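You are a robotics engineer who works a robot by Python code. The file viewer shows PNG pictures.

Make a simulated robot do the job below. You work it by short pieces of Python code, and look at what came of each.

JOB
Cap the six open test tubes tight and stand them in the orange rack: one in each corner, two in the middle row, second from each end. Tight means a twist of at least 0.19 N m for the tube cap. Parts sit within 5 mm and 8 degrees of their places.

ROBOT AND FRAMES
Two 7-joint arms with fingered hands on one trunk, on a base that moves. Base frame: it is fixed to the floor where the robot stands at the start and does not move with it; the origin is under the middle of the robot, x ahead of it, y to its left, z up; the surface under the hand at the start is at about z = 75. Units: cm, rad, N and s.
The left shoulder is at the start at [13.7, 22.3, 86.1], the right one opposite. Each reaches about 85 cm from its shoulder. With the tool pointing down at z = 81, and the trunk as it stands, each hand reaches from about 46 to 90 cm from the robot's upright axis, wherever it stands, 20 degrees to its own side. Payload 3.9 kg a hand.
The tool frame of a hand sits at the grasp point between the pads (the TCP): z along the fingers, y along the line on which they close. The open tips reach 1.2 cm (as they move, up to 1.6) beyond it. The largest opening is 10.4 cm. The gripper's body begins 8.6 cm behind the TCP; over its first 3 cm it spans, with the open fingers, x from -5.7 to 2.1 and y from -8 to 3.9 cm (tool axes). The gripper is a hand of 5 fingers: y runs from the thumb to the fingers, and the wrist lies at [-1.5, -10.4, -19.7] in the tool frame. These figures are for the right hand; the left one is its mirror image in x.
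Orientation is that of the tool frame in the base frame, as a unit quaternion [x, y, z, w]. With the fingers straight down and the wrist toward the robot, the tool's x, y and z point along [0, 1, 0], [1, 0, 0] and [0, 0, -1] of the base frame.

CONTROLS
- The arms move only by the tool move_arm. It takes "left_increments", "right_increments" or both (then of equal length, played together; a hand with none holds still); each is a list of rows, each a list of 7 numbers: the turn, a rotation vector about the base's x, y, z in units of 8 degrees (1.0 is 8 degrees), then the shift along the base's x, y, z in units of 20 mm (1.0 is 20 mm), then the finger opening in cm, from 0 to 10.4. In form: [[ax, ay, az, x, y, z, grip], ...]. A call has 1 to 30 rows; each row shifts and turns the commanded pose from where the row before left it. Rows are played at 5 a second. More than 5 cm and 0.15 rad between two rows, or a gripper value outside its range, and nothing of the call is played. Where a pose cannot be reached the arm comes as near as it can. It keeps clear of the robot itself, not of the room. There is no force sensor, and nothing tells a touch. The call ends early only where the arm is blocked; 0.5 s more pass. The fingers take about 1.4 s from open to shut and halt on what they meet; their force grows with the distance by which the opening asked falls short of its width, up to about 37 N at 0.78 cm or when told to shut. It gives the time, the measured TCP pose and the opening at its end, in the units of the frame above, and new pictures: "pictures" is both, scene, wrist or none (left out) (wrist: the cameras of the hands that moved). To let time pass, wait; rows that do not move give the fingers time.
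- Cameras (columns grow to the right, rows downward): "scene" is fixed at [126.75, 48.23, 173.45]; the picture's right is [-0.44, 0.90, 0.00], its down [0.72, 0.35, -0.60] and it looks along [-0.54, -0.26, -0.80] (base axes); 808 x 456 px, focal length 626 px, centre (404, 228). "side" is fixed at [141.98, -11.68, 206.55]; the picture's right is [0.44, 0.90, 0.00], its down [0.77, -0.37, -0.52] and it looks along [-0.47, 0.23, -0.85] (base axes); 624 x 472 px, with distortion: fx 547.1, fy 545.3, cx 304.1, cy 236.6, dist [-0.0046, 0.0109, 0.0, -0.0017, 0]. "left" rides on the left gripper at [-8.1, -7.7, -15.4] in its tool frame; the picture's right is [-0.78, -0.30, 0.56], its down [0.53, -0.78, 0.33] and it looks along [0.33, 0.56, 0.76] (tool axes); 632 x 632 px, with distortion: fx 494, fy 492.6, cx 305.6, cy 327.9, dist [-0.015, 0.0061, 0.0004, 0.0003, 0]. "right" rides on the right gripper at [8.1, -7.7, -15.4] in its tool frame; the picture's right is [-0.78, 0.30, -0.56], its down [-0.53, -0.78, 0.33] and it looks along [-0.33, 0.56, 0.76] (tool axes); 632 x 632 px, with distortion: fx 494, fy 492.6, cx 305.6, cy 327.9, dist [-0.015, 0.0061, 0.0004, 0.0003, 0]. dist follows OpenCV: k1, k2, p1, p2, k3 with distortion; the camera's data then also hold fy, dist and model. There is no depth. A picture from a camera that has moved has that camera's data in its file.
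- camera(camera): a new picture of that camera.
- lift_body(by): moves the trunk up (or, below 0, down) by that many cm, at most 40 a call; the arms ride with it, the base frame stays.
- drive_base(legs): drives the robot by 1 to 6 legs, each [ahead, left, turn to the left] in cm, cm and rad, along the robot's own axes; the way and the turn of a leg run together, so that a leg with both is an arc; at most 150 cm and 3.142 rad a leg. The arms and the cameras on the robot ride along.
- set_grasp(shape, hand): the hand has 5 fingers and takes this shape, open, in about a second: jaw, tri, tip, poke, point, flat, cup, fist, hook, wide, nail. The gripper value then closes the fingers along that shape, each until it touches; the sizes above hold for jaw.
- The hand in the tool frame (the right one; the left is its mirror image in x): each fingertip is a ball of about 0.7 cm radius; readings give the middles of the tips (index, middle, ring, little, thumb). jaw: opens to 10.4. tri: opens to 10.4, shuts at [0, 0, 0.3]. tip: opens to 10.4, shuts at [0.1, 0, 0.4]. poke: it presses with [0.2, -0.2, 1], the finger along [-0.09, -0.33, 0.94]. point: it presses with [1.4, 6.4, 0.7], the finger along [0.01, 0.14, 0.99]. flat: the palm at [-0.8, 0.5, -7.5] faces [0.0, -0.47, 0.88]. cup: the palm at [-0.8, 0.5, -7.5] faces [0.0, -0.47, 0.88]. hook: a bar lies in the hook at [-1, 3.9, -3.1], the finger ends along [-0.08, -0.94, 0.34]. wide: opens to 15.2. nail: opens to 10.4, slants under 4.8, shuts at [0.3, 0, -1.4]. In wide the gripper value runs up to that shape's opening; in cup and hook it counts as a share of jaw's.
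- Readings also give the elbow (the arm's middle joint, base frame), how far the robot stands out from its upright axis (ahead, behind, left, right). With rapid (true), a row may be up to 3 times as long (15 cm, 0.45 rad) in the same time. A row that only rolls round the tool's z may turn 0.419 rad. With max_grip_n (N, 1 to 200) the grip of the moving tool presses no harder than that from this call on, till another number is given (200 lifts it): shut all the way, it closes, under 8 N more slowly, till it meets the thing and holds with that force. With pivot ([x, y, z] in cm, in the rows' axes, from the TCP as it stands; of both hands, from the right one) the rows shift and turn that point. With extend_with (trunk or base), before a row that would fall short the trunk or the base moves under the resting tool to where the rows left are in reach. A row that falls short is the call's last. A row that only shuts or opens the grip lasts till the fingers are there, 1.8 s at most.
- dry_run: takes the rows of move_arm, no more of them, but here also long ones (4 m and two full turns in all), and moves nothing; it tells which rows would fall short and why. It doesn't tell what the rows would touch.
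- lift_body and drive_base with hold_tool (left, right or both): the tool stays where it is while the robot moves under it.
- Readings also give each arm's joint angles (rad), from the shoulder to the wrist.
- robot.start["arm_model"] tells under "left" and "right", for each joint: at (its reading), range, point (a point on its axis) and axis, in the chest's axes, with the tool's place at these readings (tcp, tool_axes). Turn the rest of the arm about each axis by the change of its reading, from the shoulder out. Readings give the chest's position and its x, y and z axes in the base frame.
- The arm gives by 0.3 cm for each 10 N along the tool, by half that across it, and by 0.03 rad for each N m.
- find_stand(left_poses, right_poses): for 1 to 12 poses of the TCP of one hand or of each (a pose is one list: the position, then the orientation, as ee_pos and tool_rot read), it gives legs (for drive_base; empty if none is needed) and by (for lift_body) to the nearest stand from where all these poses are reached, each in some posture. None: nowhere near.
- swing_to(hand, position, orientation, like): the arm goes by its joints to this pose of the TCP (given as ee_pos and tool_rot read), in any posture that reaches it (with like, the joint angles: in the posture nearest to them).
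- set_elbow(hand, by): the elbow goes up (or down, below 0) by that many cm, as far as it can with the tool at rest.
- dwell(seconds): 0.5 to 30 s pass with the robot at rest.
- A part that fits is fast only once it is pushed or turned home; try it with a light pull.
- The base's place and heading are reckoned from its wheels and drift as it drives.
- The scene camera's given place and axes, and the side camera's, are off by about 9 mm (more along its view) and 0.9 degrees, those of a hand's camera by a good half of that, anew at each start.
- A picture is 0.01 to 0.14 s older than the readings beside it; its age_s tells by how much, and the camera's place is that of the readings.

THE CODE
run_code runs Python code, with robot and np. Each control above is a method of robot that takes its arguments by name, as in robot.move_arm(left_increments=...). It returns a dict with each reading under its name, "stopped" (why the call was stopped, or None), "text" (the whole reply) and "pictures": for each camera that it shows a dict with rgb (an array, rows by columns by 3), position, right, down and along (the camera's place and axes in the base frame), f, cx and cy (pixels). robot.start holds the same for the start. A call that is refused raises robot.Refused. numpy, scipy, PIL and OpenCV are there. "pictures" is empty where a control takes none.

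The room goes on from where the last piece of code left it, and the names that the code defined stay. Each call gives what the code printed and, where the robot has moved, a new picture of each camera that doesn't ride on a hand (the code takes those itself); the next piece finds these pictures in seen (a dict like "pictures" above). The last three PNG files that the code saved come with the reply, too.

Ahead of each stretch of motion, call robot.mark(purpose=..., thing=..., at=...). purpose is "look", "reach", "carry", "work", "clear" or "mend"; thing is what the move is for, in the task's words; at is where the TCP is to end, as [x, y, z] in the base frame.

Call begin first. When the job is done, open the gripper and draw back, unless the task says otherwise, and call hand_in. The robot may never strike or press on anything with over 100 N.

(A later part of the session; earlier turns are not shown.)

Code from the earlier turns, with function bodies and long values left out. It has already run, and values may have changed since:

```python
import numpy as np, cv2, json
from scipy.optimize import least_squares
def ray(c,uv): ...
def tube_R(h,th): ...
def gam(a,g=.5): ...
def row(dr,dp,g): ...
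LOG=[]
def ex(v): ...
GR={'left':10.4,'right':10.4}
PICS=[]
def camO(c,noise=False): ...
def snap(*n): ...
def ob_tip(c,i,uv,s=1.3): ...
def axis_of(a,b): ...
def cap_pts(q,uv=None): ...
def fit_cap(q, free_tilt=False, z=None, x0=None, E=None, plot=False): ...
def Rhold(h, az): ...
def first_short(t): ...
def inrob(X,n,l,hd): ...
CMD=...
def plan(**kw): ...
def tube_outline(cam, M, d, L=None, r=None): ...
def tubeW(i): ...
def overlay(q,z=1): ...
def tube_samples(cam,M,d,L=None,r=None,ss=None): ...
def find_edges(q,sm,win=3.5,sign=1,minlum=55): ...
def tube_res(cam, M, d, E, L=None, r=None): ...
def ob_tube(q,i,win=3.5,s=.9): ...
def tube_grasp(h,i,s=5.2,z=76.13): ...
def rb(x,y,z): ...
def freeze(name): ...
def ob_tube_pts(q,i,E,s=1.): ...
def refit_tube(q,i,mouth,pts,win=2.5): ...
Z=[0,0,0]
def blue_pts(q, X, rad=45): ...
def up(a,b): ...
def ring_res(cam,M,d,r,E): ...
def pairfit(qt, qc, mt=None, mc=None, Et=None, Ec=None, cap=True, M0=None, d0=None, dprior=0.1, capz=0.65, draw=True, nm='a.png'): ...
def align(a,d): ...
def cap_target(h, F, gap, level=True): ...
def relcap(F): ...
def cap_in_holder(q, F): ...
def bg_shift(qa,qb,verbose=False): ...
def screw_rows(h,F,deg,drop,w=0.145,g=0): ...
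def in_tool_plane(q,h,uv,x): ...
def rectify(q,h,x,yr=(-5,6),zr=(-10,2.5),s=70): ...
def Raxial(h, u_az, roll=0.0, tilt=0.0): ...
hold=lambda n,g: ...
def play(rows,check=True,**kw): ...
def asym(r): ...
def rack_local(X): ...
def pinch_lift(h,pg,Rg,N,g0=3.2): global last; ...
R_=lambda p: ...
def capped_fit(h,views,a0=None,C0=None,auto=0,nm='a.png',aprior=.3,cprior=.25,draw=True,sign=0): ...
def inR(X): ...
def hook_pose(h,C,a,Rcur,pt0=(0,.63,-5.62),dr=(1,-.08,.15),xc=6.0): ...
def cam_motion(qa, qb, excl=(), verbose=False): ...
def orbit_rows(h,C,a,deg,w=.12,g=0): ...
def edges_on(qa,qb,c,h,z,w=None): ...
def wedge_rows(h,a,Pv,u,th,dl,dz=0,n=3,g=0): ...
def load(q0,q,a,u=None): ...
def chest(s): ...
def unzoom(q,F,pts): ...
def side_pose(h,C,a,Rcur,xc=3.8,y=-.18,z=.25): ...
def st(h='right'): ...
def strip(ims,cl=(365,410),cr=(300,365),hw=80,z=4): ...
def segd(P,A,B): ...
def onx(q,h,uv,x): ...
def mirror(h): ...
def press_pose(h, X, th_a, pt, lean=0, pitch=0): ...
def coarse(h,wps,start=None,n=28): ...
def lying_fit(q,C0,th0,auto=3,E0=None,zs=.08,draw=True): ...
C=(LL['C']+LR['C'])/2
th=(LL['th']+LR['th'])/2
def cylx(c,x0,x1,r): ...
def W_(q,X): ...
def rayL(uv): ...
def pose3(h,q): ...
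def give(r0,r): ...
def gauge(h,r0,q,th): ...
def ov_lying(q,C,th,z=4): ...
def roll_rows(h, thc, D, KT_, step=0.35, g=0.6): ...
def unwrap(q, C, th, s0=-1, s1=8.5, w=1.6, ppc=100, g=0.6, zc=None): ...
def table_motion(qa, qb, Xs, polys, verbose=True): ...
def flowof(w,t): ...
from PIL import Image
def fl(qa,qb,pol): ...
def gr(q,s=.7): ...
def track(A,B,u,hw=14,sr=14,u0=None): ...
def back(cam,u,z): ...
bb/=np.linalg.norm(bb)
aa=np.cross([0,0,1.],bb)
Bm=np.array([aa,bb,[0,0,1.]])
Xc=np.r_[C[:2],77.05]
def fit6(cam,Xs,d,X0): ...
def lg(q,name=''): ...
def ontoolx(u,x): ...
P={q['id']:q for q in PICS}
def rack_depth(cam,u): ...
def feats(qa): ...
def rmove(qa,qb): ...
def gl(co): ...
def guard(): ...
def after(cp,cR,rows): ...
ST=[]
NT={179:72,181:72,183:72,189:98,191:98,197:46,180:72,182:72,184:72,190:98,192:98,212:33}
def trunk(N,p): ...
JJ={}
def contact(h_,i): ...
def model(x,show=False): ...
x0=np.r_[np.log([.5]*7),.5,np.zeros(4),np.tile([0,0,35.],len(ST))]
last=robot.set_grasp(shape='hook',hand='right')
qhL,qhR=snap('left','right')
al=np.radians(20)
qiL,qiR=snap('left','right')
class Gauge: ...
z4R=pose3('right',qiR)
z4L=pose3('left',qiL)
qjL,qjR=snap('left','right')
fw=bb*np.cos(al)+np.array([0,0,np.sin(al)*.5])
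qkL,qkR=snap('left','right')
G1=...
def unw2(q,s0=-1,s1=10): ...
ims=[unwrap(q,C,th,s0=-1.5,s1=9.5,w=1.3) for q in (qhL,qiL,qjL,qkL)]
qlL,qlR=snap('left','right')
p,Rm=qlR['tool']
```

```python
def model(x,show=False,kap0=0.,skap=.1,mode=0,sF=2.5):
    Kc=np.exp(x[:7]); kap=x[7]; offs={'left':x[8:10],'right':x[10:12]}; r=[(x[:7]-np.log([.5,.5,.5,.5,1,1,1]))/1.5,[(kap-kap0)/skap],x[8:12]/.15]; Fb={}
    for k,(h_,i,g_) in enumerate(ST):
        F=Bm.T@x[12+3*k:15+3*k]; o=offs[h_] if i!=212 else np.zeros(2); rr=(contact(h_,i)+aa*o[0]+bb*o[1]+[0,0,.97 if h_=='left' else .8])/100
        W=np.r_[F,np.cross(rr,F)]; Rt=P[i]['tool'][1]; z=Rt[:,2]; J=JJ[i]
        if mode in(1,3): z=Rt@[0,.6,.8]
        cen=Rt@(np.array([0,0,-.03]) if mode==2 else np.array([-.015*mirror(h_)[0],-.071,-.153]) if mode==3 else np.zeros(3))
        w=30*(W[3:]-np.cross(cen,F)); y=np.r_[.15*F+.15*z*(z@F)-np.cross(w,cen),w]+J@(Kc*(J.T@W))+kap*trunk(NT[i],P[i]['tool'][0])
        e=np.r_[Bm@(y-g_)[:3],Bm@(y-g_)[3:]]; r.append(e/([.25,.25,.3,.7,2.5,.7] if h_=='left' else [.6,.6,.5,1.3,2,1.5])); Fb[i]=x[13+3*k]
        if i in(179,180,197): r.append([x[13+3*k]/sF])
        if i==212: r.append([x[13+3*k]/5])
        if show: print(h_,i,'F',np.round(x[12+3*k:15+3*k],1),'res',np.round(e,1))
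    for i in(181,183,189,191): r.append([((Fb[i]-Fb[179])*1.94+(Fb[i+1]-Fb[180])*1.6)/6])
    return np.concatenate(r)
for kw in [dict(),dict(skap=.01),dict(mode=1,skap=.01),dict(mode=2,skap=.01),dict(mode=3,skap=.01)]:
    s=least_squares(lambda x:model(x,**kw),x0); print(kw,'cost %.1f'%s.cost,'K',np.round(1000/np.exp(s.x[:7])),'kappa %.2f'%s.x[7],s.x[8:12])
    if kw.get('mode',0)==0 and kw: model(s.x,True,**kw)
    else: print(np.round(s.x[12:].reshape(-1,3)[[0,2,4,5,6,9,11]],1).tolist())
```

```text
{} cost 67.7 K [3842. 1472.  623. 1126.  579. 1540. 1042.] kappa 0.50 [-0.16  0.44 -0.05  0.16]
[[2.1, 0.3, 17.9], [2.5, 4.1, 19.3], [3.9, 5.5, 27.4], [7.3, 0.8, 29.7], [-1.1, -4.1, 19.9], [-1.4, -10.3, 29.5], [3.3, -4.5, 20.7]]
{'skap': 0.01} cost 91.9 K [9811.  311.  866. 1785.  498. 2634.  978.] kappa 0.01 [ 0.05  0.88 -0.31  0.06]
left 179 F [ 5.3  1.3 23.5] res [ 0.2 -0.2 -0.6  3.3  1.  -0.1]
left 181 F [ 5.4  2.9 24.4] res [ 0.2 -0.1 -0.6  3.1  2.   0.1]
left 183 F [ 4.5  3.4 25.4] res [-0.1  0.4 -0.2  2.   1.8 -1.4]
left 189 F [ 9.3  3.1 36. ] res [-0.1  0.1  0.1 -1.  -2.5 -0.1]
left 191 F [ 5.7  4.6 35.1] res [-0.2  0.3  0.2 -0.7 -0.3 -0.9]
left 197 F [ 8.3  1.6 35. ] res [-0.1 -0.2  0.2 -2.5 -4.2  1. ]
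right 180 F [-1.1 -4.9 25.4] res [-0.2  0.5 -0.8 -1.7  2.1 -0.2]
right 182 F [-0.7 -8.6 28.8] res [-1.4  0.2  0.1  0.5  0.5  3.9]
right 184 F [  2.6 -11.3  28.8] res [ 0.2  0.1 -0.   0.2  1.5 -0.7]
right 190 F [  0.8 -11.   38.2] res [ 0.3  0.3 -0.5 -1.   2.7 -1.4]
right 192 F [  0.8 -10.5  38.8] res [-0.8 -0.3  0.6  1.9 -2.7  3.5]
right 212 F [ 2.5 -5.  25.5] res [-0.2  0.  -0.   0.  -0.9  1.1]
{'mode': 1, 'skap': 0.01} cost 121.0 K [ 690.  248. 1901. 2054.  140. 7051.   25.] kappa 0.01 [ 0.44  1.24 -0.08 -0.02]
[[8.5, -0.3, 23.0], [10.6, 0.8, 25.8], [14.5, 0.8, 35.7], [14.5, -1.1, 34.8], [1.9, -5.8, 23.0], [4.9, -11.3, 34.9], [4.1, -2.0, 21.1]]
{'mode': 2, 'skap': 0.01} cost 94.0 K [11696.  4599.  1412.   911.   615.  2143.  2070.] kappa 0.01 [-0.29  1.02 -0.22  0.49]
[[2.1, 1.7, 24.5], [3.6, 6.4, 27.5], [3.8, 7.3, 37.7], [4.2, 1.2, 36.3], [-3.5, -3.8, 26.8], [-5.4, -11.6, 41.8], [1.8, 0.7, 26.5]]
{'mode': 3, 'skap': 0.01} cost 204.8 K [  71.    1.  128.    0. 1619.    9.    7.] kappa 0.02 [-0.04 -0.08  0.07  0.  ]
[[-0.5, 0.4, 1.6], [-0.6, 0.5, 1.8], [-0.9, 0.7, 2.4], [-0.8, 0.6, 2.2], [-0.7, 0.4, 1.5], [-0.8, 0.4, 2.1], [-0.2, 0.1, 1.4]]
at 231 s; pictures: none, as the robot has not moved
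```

```python
for k,L_ in enumerate(LOG):
    t=L_.get('time',0)
    if 25<t<190:
        ids_=[q['id'] for q in PICS if q['state']['time']==t and q['name'] in('left','right')]
        print('%d %.1f'%(k,t),'L',L_['left_shape'][0],L_['left_grip_width'],'R',L_['right_shape'][0],L_['right_grip_width'],ids_)
```

```text
7 26.5 L t 0.0 R t 0.96 [16, 17]
8 31.0 L t 3.19 R t 0.98 [18]
9 32.0 L t 2.31 R t 0.98 [19]
10 32.9 L t 0.96 R t 0.98 [20]
11 34.9 L t 0.73 R t 0.95 [22]
12 36.3 L t 0.02 R t 0.96 [23, 24]
13 37.9 L t 3.19 R t 0.96 [25]
14 38.6 L t 3.2 R t 0.96 []
15 40.4 L t 1.11 R t 0.96 []
16 42.3 L t 1.04 R t 0.93 [27]
17 46.9 L t 1.0 R t 0.93 [28, 29]
18 48.6 L t 1.0 R t 0.93 [30, 31]
19 49.6 L t 1.0 R t 0.92 [32, 33]
20 50.1 L t 1.0 R t 0.93 [34]
21 53.4 L t 1.04 R t 0.91 [35, 36]
22 56.7 L t 1.04 R t 0.94 [37, 38]
23 58.5 L t 0.9 R t 0.94 [39]
24 60.3 L t 0.89 R t 0.94 [40]
25 62.2 L t 0.89 R t 0.94 [41]
26 64.7 L t 0.64 R t 0.99 [42, 43]
27 68.5 L t 3.02 R t 0.95 [44]
28 71.0 L t 3.02 R t 0.94 [45, 46]
29 72.8 L t 3.21 R t 0.95 [47, 48]
30 73.9 L t 3.16 R t 0.95 [49]
31 75.9 L t 0.39 R t 0.86 []
32 81.6 L t 3.17 R t 3.23 [52]
33 82.7 L t 3.17 R t 3.21 []
34 83.4 L t 3.17 R t 1.82 []
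35 85.5 L t 3.17 R t 0.7 [54]
36 90.0 L t 3.17 R t 0.7 [55, 56]
37 91.4 L t 3.13 R t 0.71 [57, 58]
38 92.8 L t 1.08 R t 0.71 []
39 95.8 L t 1.07 R t 4.03 []
40 99.0 L t 1.07 R h 4.0 [63]
41 100.5 L t 1.07 R h 2.27 [64, 65]
42 101.4 L t 1.07 R h 2.14 [66, 67]
43 102.4 L t 1.08 R h 0.79 []
44 104.5 L t 1.07 R h 0.2 [70, 71]
45 105.9 L t 1.01 R h 0.05 [72, 73]
46 107.4 L t 1.01 R h 0.0 [74, 75]
47 108.7 L t 1.0 R h 0.0 [76, 77]
48 110.2 L t 1.02 R h 0.0 [78]
49 111.4 L t 1.06 R h 0.0 [79, 80]
50 112.7 L t 1.12 R h 0.0 [81, 82]
51 114.1 L t 1.06 R h 0.0 [83, 84]
52 115.5 L t 0.97 R h 0.0 [85, 86, 87, 88]
53 116.3 L t 1.03 R h 0.0 [91, 92]
54 117.2 L t 1.0 R h 0.0 [93, 94]
55 119.3 L t 1.01 R h 0.0 [97, 98]
56 120.2 L t 1.05 R h 0.0 [99, 100]
57 121.2 L t 0.94 R h 0.0 [101, 102]
58 122.2 L t 0.93 R h 0.0 [103, 104]
59 123.0 L t 0.94 R h 0.0 [105, 106]
60 123.8 L t 0.96 R h 0.0 [107, 108]
61 124.5 L t 0.95 R h 0.0 [109, 110]
62 125.8 L t 1.04 R h 0.0 [111, 112]
63 126.9 L t 0.69 R h 0.0 [113, 114]
64 128.3 L t 0.59 R h 0.0 [115, 116]
65 130.5 L t 2.62 R h 0.0 [117, 118]
66 131.1 L t 2.62 R h 0.0 [119, 120]
67 132.2 L t 1.18 R h 0.0 []
68 133.7 L t 1.12 R h 0.0 [123, 124]
69 134.5 L t 1.11 R h 0.0 [125, 126]
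70 136.0 L t 1.11 R h 0.0 []
71 136.6 L t 1.04 R h 0.0 [127, 128]
72 138.0 L t 1.02 R h 1.71 [129, 130]
73 139.1 L t 1.0 R h 3.99 []
74 143.3 L t 0.93 R h 3.97 []
75 146.3 L t 0.84 R t 3.03 [133, 134]
76 148.1 L t 0.93 R t 0.9 []
77 149.7 L t 0.96 R t 0.16 [137, 138]
78 151.5 L t 0.99 R t 4.61 []
79 152.9 L t 0.98 R t 4.6 [139, 140]
80 157.1 L t 0.99 R h 3.97 [141, 142]
81 158.6 L t 1.03 R h 0.57 [143, 144]
82 163.0 L t 0.99 R h 0.0 [149, 150]
83 164.3 L t 0.95 R h 0.0 [151, 152]
84 165.7 L t 0.96 R h 0.0 [153, 154]
85 167.1 L t 0.96 R h 0.0 [155, 156]
86 168.3 L t 0.94 R h 3.97 []
87 170.1 L t 0.94 R h 3.97 []
88 173.1 L t 0.96 R t 3.33 []
89 175.3 L t 0.95 R t 0.95 []
90 176.7 L t 0.95 R t 0.79 []
91 178.5 L t 3.36 R t 0.87 []
92 179.8 L t 3.36 R t 0.7 [161, 162]
93 180.4 L t 3.36 R t 0.82 []
94 185.4 L t 3.36 R t 0.93 [163, 164]
95 186.1 L t 3.36 R t 0.97 []
96 187.8 L t 3.36 R t 3.36 []
97 189.1 L t 3.36 R t 3.36 []
at 231 s; pictures: none, as the robot has not moved
```

```python
p,Rm=CMD['right']; th3=th+np.radians(4); R0=tube_R('right',th3)@ex(np.array([np.radians(-6),0,0]))
pu=np.r_[(C-aa*9.2+bb*.6)[:2],79.8]
robot.mark(purpose='mend',thing='test tube (hold it with the fingertips while the cap is rolled)',at=[float(v) for v in pu])
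rows,S=plan(v=1.6,right=[(p+[0,0,3.0]-bb*.4,Rm,.6),(pu,R0,.6)])
play(rows)
qmL,qmR=snap('left','right')
last=robot.set_grasp(shape='tri',hand='right'); GR['right']=10.4
qnL,qnR=snap('left','right')
G1=Gauge(qiL,[(452,330),(412,368),(377,416),(343,463),(305,512),(203,612)],[(250,12),(235,42),(262,45),(280,25),(305,8),(218,95)],Xc)
for q in(qjL,qkL,qlL,qmL,qnL): G1(q)
Image.fromarray(np.concatenate([unwrap(q,C,th,s1=10) for q in (qhR,qnR)],0)).resize((1650,960)).save('u.png')
Image.fromarray(np.concatenate([gam(qnL['rgb'],.7),gam(qnR['rgb'],.7)],1)).resize((1896,948),Image.LANCZOS).save('h.png')
for q in (qhR,qnR):
    v=camO(q)['position']-(C-aa*4); print(np.degrees(np.arctan2(v@bb,v[2])))
```

```text
right err [-0.02  0.01  0.04] [-0. -0.  0.]
 left contact mm [-0.27 -1.22  0.41] rot mrad [-3.1  0.4  1.3] cost 6.4 12
 left contact mm [-0.    0.22  0.11] rot mrad [-0.1 -2.2  2.8] cost 2.5 12
 left contact mm [-0.2   1.36 -0.19] rot mrad [2.9 0.4 7.4] cost 5.1 12
 left contact mm [ 0.08 -0.29 -0.18] rot mrad [ 1.6  0.6 -1.7] cost 7.2 12
 left contact mm [-0.3  -0.46 -0.35] rot mrad [ 2.8  0.8 -1.2] cost 10.0 12
-29.64742450821138
-27.76588711425958
at 235 s; pictures: scene, side, u.png, h.png
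```

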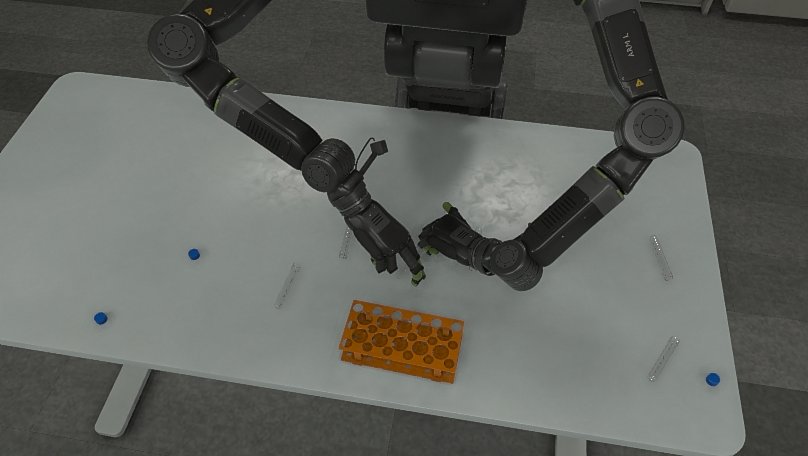

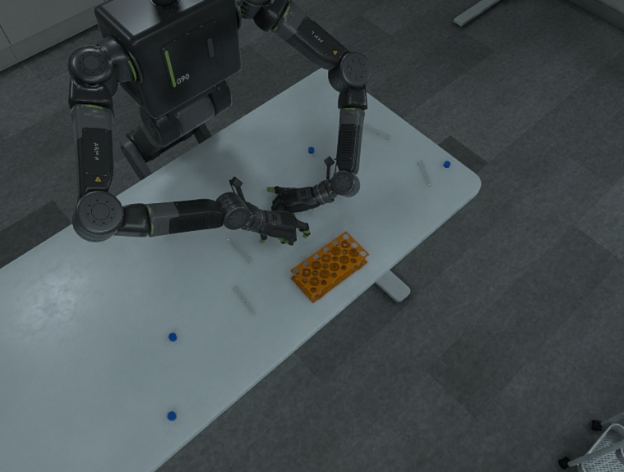

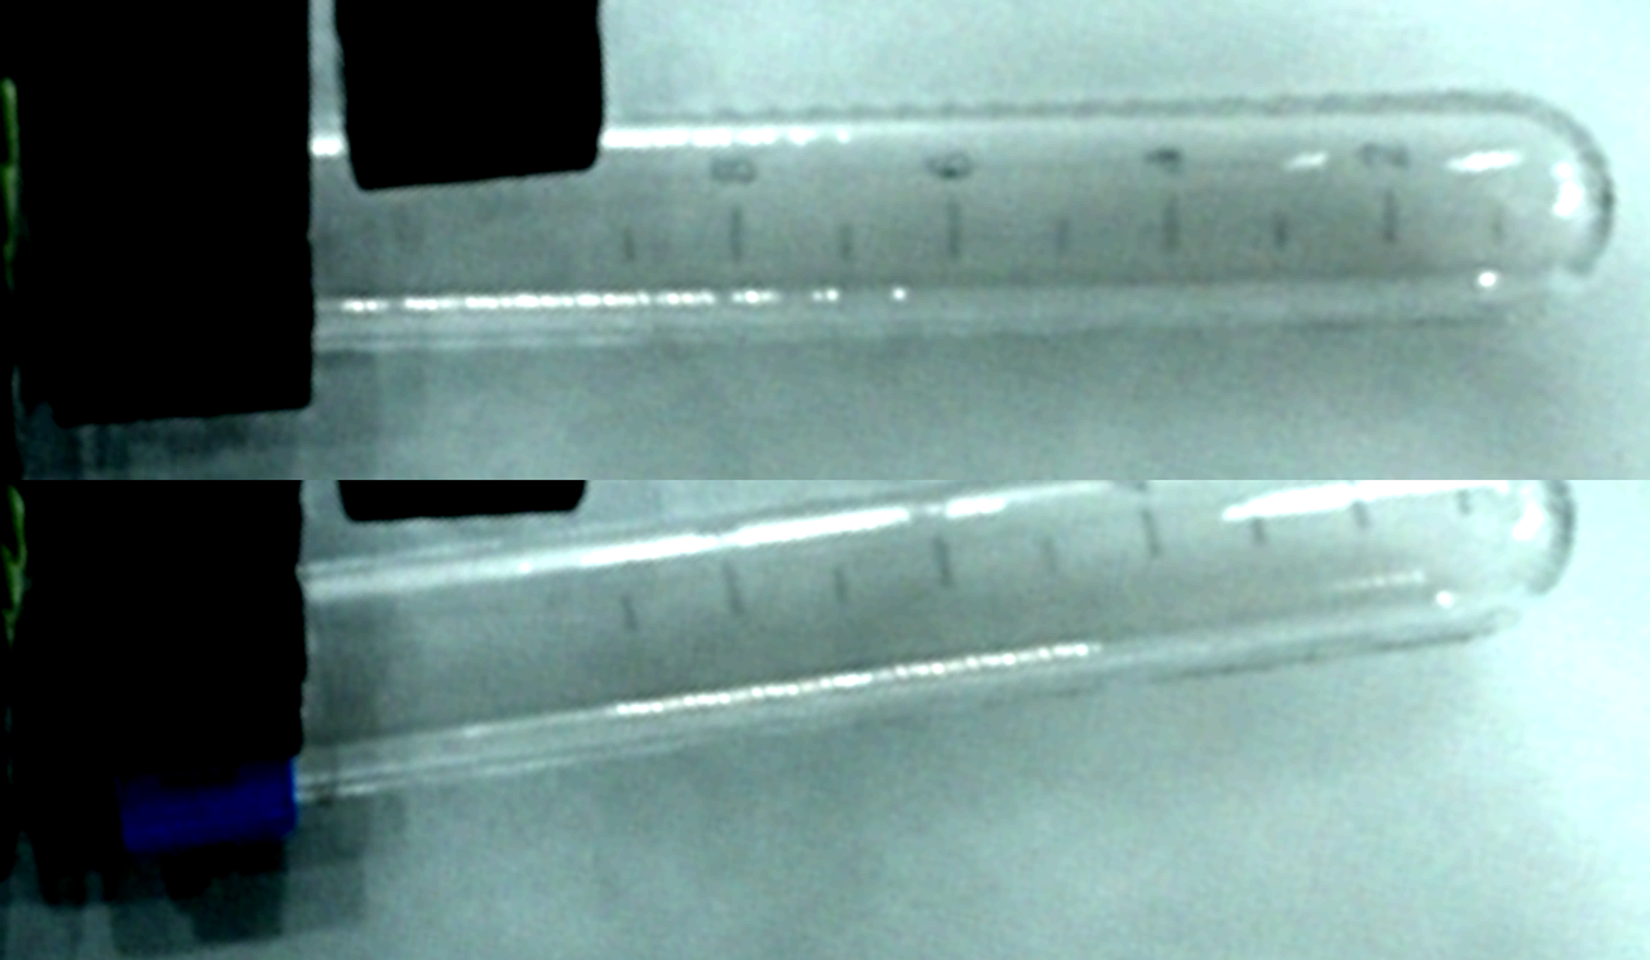

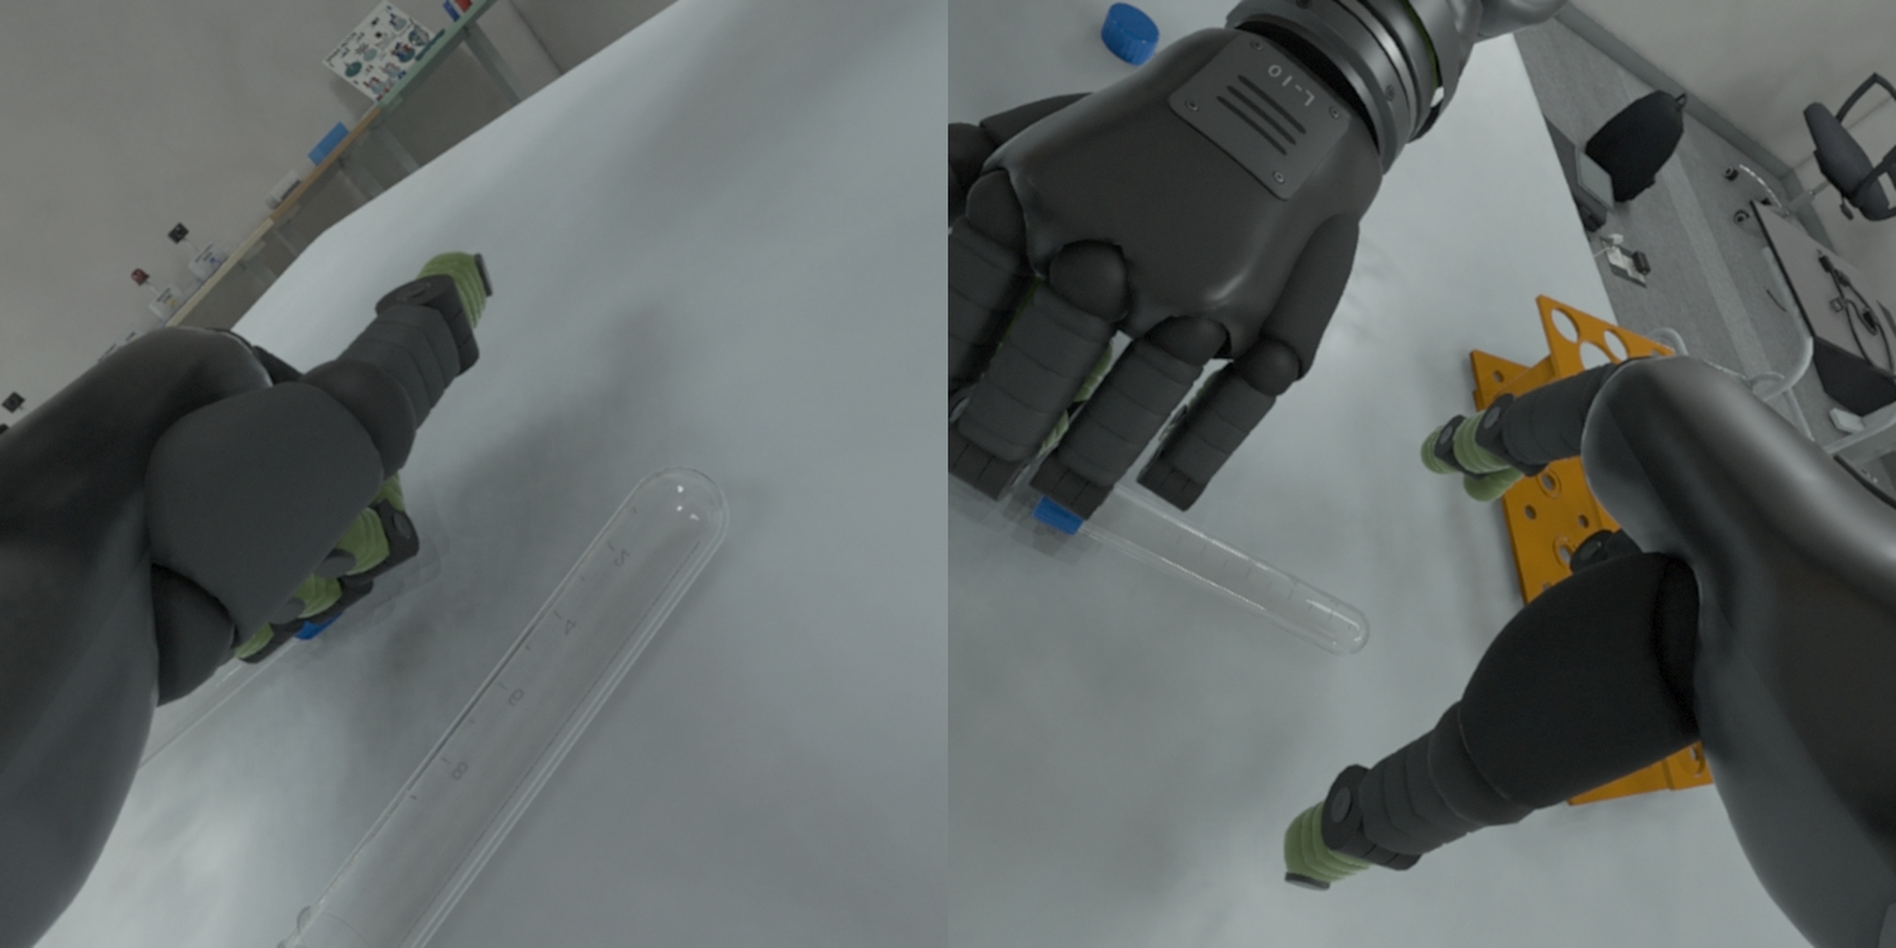

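```python
C2=C-aa*.25+bb*.11; thn=th+np.radians(8.3); an=np.array([np.cos(thn),np.sin(thn),0]); bn=np.cross(an,[0,0,1.]); Bn=np.array([an,bn,[0,0,1.]])
Rg=tube_R('right',thn); pg=np.r_[(C2-an*6.7-bb*.13+bn*.08)[:2],76.4]
pl,Rl=CMD['left']; v=Rl[:,0]*np.radians(9); Cax=np.r_[(C+bb*0)[:2],76.02]-[0,0,1.5]
pl2,Rl2=Cax+ex(v)@(pl-Cax),ex(v)@Rl
robot.mark(purpose='reach',thing='test tube (hold it for tightening)',at=[float(v) for v in pg])
r1,S=plan(v=.6,right=[(pg+[0,0,2.2],Rg,3.4),(pg,Rg,3.2)],left=[(pl2,Rl2,.6),(pl2,Rl2,.6)]); print(len(r1['right']))
r1['right']=[r[:6]+[3.2] for r in r1['right']]
play(r1,free=False)
qoL,qoR=snap('left','right'); print(last['right_grip_width'],last['right_fingertips'])
def unw(q,C_,th_,**k): return unwrap(q,C_,th_,**k)
Image.fromarray(unwrap(qoR,C2,thn,s1=10)).resize((1650,480)).save('u.png')
Image.fromarray(np.concatenate([gam(qoL['rgb'],.7),gam(qoR['rgb'],.7)],1)).resize((1896,948),Image.LANCZOS).save('h.png')
```

```text
10
   right err [-0.06  0.04 -0.04] [ 0.  0. -0.]
   left err [ 0.33 -0.21  1.5 ] [-0.03 -0.03  0.  ]
3.04 [[0.87, 2.34, 0.46], [-0.86, 2.24, 0.4], [-2.47, -0.74, -5.49], [-3.64, -0.74, -6.19], [0.07, -2.45, 0.38]]
at 238 s; pictures: scene, side, u.png, h.png
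```

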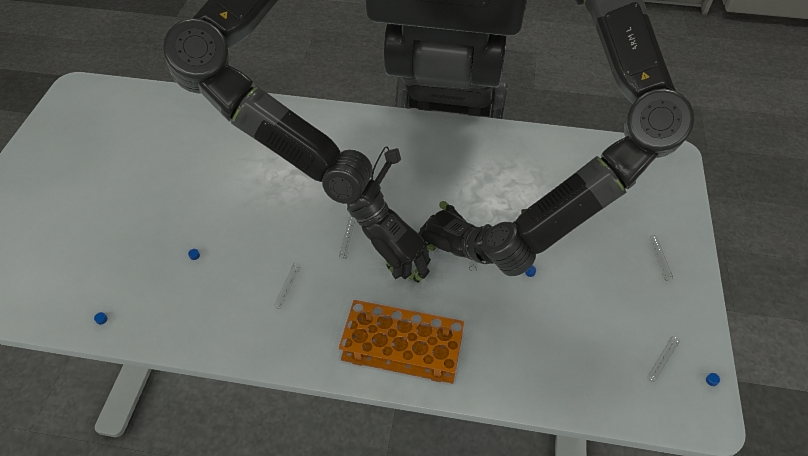

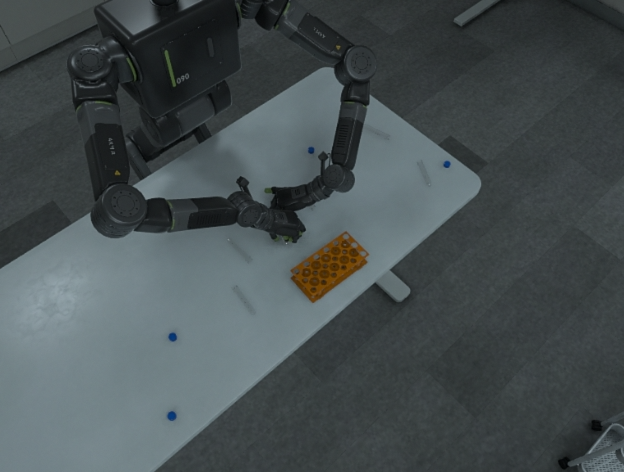

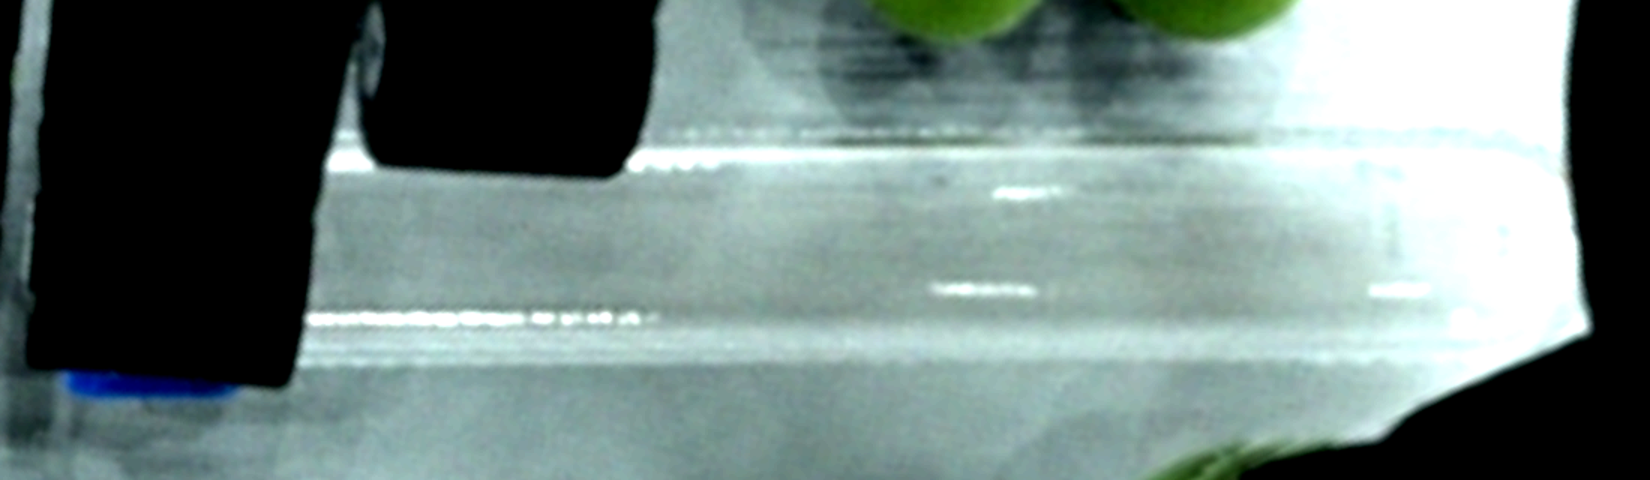

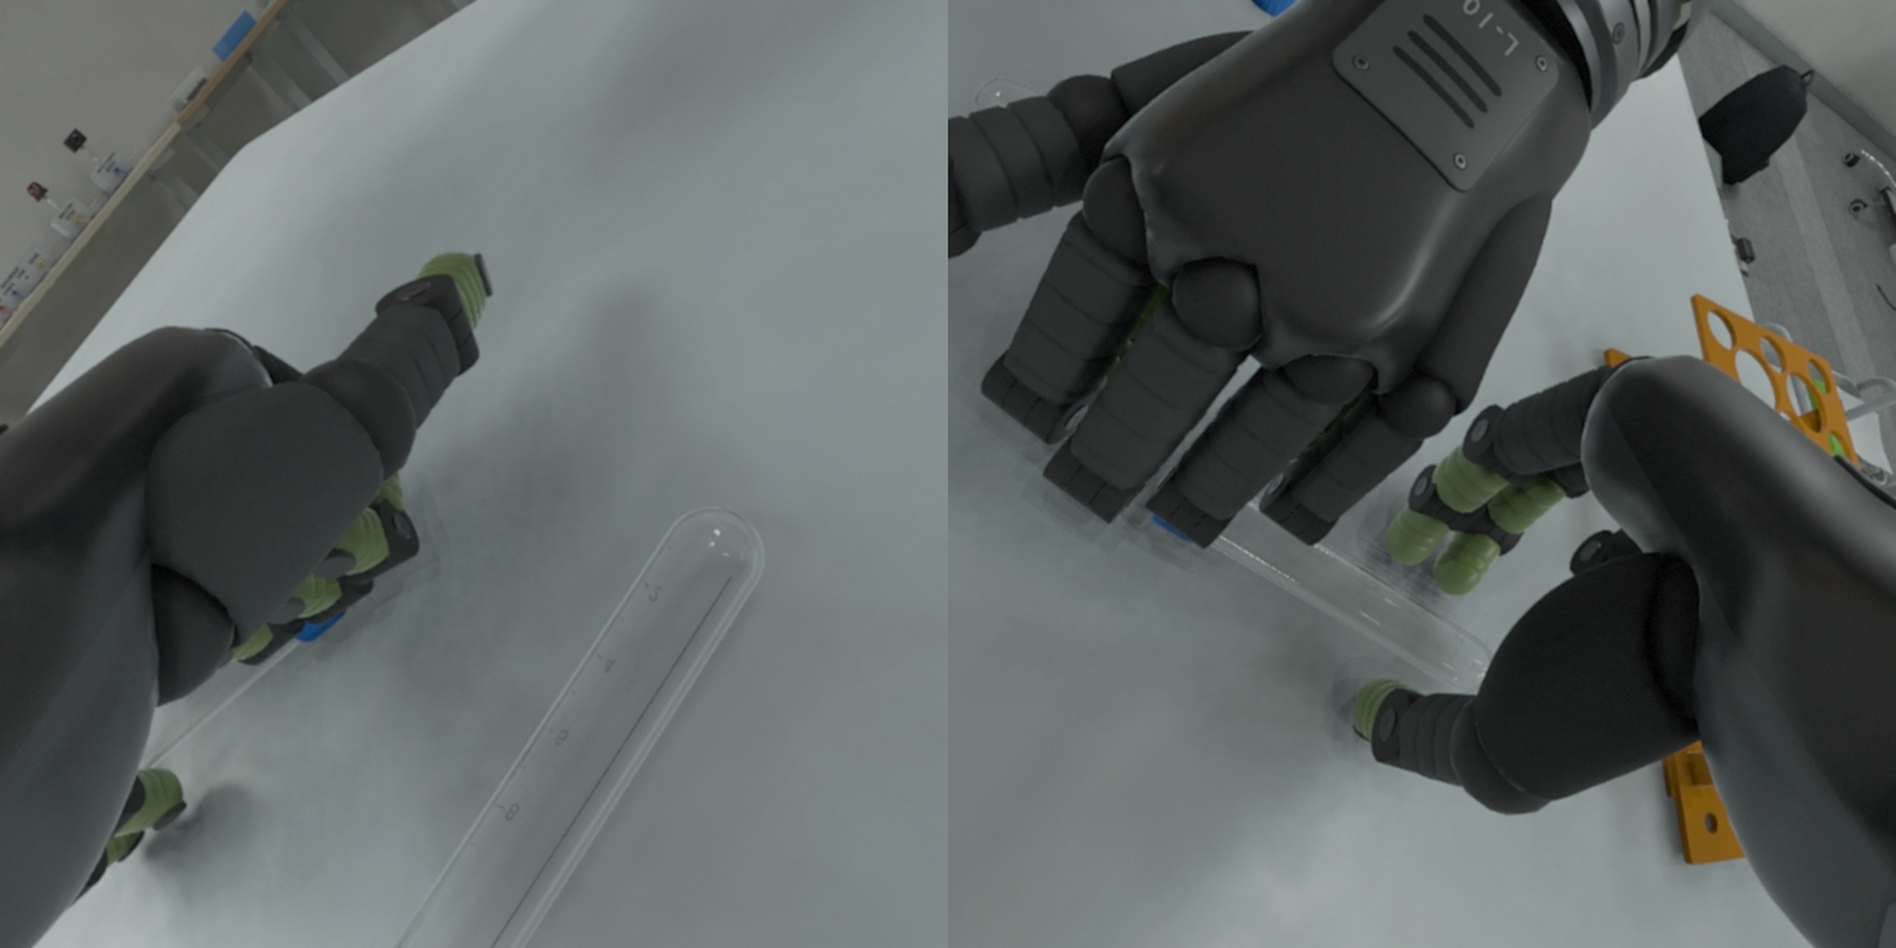

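```python
robot.mark(purpose='work',thing='hold the test tube firmly on the table',at=[float(v) for v in pg])
z5R=pose3('right',qoR)
play({'right':[row(Z,Z,0)]},free=False,max_grip_n=22)
def rs(n):
    qL,qR=snap('left','right'); s=qR['state']; tp=np.array(s['right_fingertips'])
    print(n,s['time'],'w',s['right_grip_width'],tp[[0,1,4]].tolist(),'R',s['right_ee_pos'],'L',s['left_ee_pos']); return qL,qR
qpL,qpR=rs('pinch')
last=robot.dwell(seconds=1.2)
qqL,qqR=rs('dwell'); gauge('right',z5R,qqR,thn)
Image.fromarray(np.concatenate([cv2.resize(gam(q['rgb'],.55)[300:520,180:400],None,fx=4,fy=4,interpolation=cv2.INTER_CUBIC) for q in (qpR,qqR)],1)).save('h.png')
Image.fromarray(np.concatenate([cv2.resize(gam(q['rgb'],.55)[460:620,40:200],None,fx=4,fy=4,interpolation=cv2.INTER_CUBIC) for q in (qoL,qpL,qqL)],1)).save('l.png')
```

```text
right err [-0.08  0.04 -0.04] [ 0.  0. -0.]
pinch 239.0 w 1.12 [[0.91, 1.26, 0.46], [-0.91, 1.21, 0.24], [0.01, -1.38, 0.22]] R [68.82, 20.13, 76.36] L [59.98, 23.1, 73.54]
dwell 240.2 w 0.98 [[0.91, 1.26, 0.46], [-0.91, 1.21, 0.24], [0.03, -1.3, 0.31]] R [68.82, 20.13, 76.37] L [60.02, 23.06, 73.54]
  right give mm (along, across, up) [0.1 0.3 0.4] turn mrad [-0.2 -0.4 -0.6]
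at 240 s; pictures: scene, side, h.png, l.png
```

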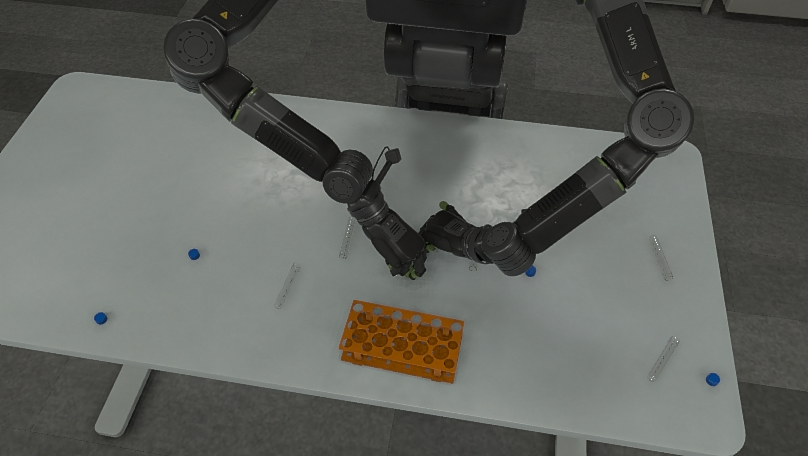

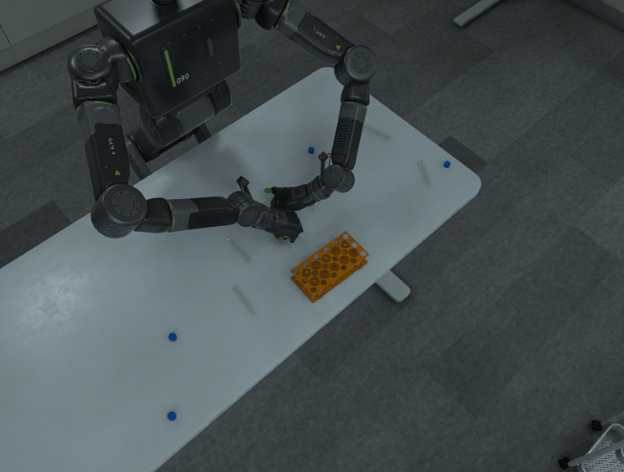

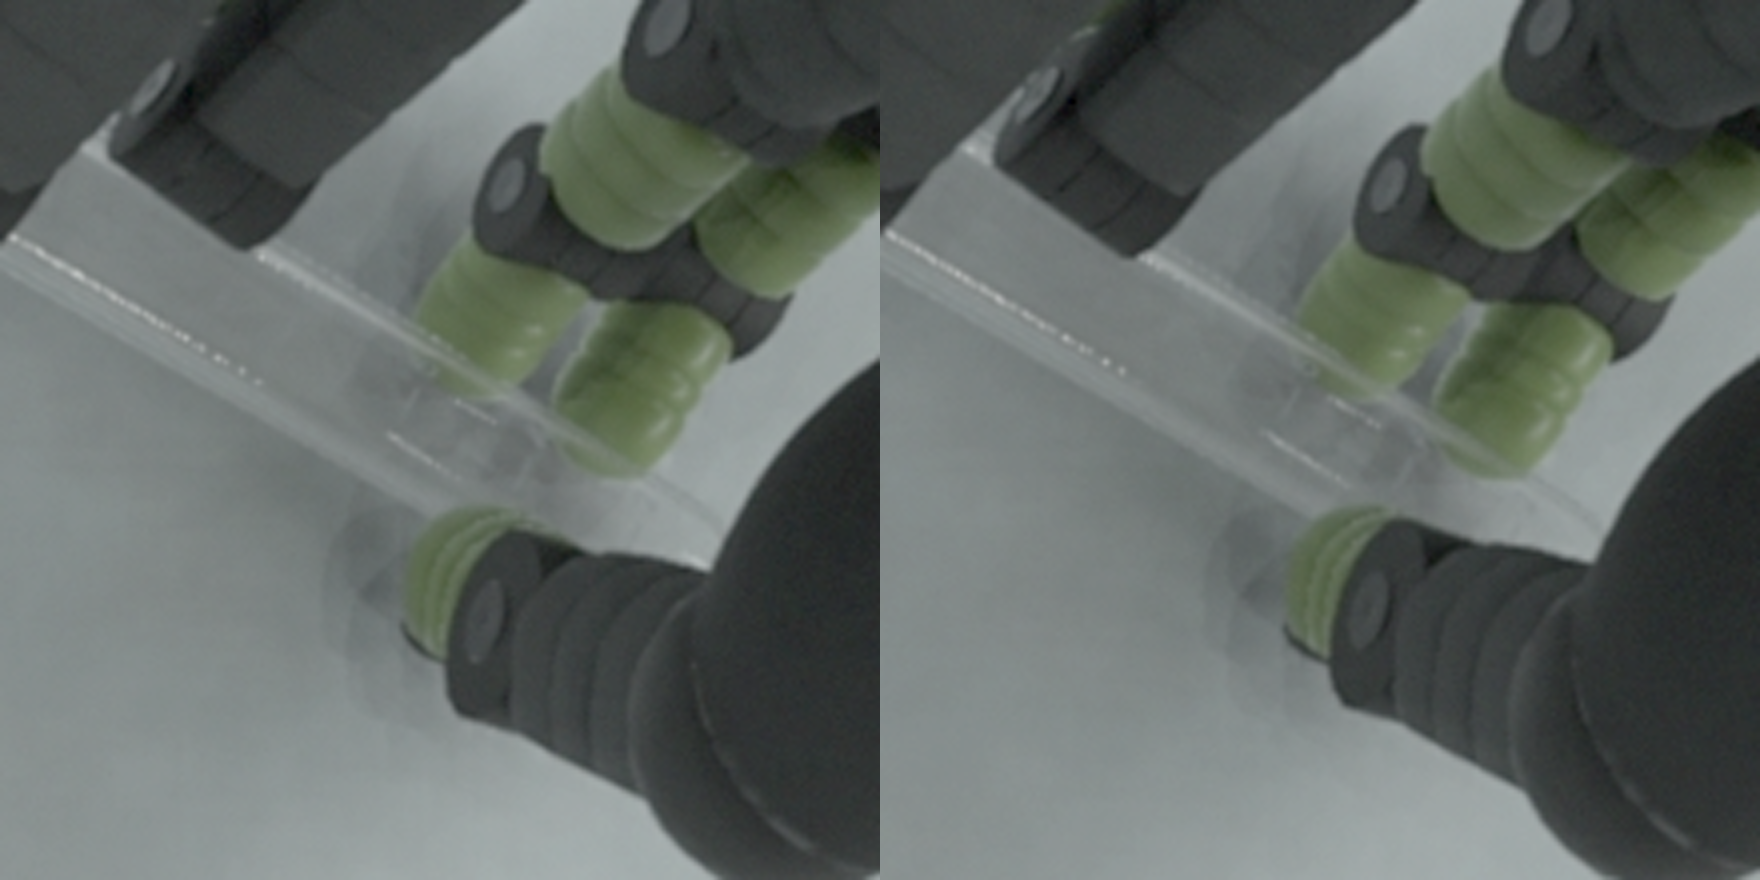

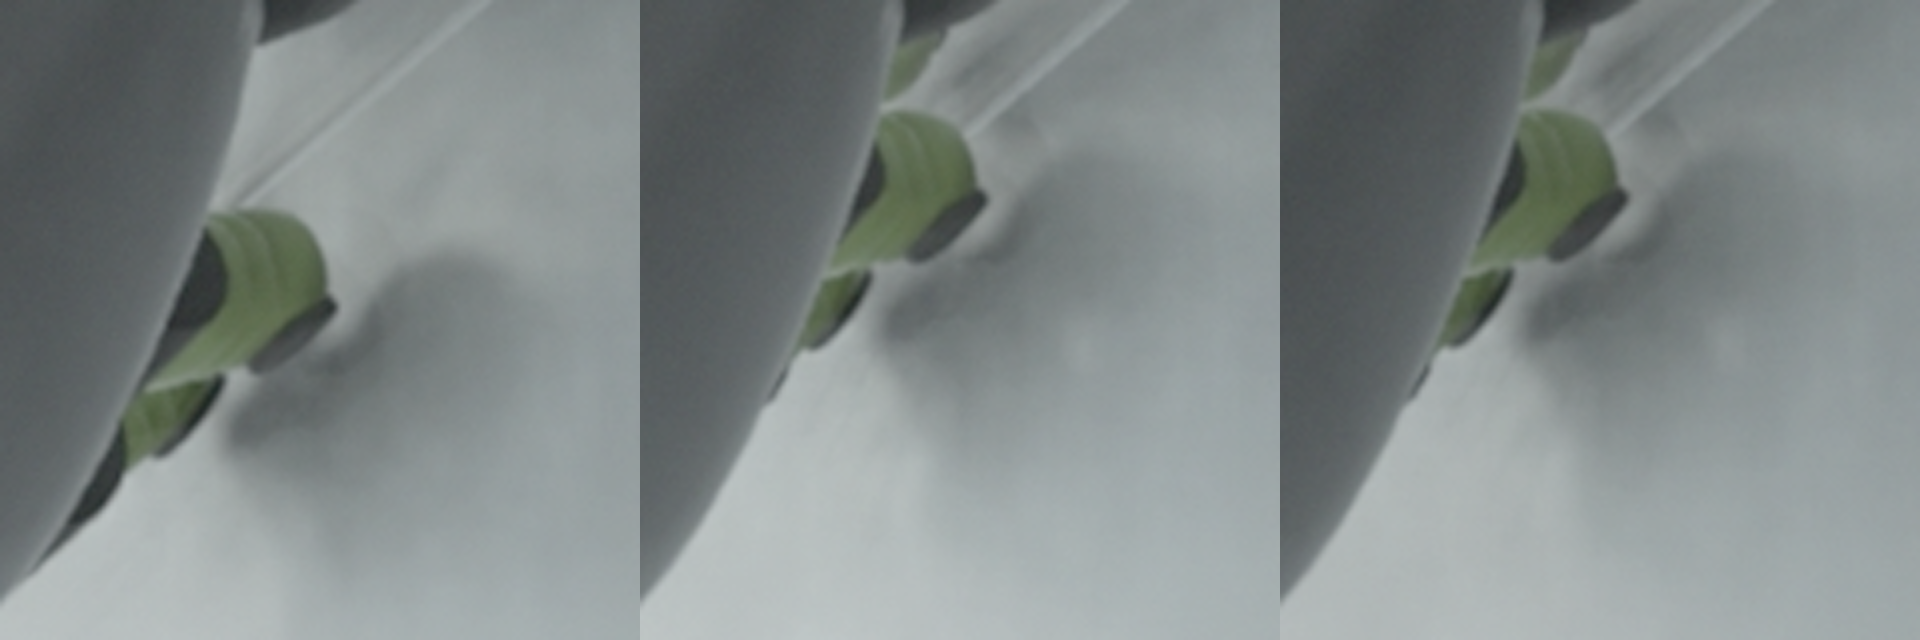

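```python
robot.mark(purpose='work',thing='tube cap (tighten by rolling it on the table)',at=[float(v) for v in CMD['left'][0]-bn*.9+[0,0,-.6]])
play({'left':[row(Z,[0,0,-.3],.6)]*2},free=False)
qrL,qrR=rs('pressed')
fwL=-bn*.99+np.array([0,0,.08])
play({'left':[row(Z,fwL*.3,.6)]*3},free=False)
qsL,qsR=rs('rolled')
def rgauge(qa,qb,B_,name=''):
    x=cam_motion(qa,qb); print(name,qa['name'],'mm',np.round(B_@x[3:],2),'mrad',np.round(B_@x[:3],2)); return x
rgauge(qoR,qqR,Bn,'pinch'); rgauge(qqR,qrR,Bn,'press'); rgauge(qrR,qsR,Bn,'roll')
gauge('left',pose3('left',qrL)|dict(cp=CMD['left'][0]-fwL*.9),qsL,thn)
Image.fromarray(np.concatenate([unwrap(q,C2,thn,s1=10) for q in (qqR,qrR,qsR)],0)).resize((1650,1440)).save('u.png')
Image.fromarray(np.concatenate([gam(qsL['rgb'],.7),gam(qsR['rgb'],.7)],1)).resize((1896,948),Image.LANCZOS).save('h.png')
```

```text
left err [ 0.38 -0.18  1.94] [-0.04 -0.04  0.  ]
pressed 241.1 w 0.98 [[0.91, 1.26, 0.46], [-0.91, 1.21, 0.24], [0.03, -1.3, 0.31]] R [68.8, 20.13, 76.39] L [60.05, 23.09, 73.38]
   left err [0.32 0.   1.87] [-0.04 -0.04  0.01]
rolled 242.2 w 0.91 [[0.88, 1.08, 0.37], [-0.92, 1.07, 0.34], [-0.13, -1.32, 0.26]] R [68.88, 20.16, 76.43] L [59.83, 22.4, 73.39]
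pinch right mm [-0.33  0.69 -0.31] mrad [ 0.2  -0.09 -0.33]
press right mm [-0.86  1.25 -0.45] mrad [-0.17 -1.8  -0.22]
roll right mm [ 0.55 -0.39  0.43] mrad [-1.41  0.56  0.52]
  left give mm (along, across, up) [0.5 2.1 0.1] turn mrad [-3.1 -2.   4.3]
at 242 s; pictures: scene, side, u.png, h.png
```

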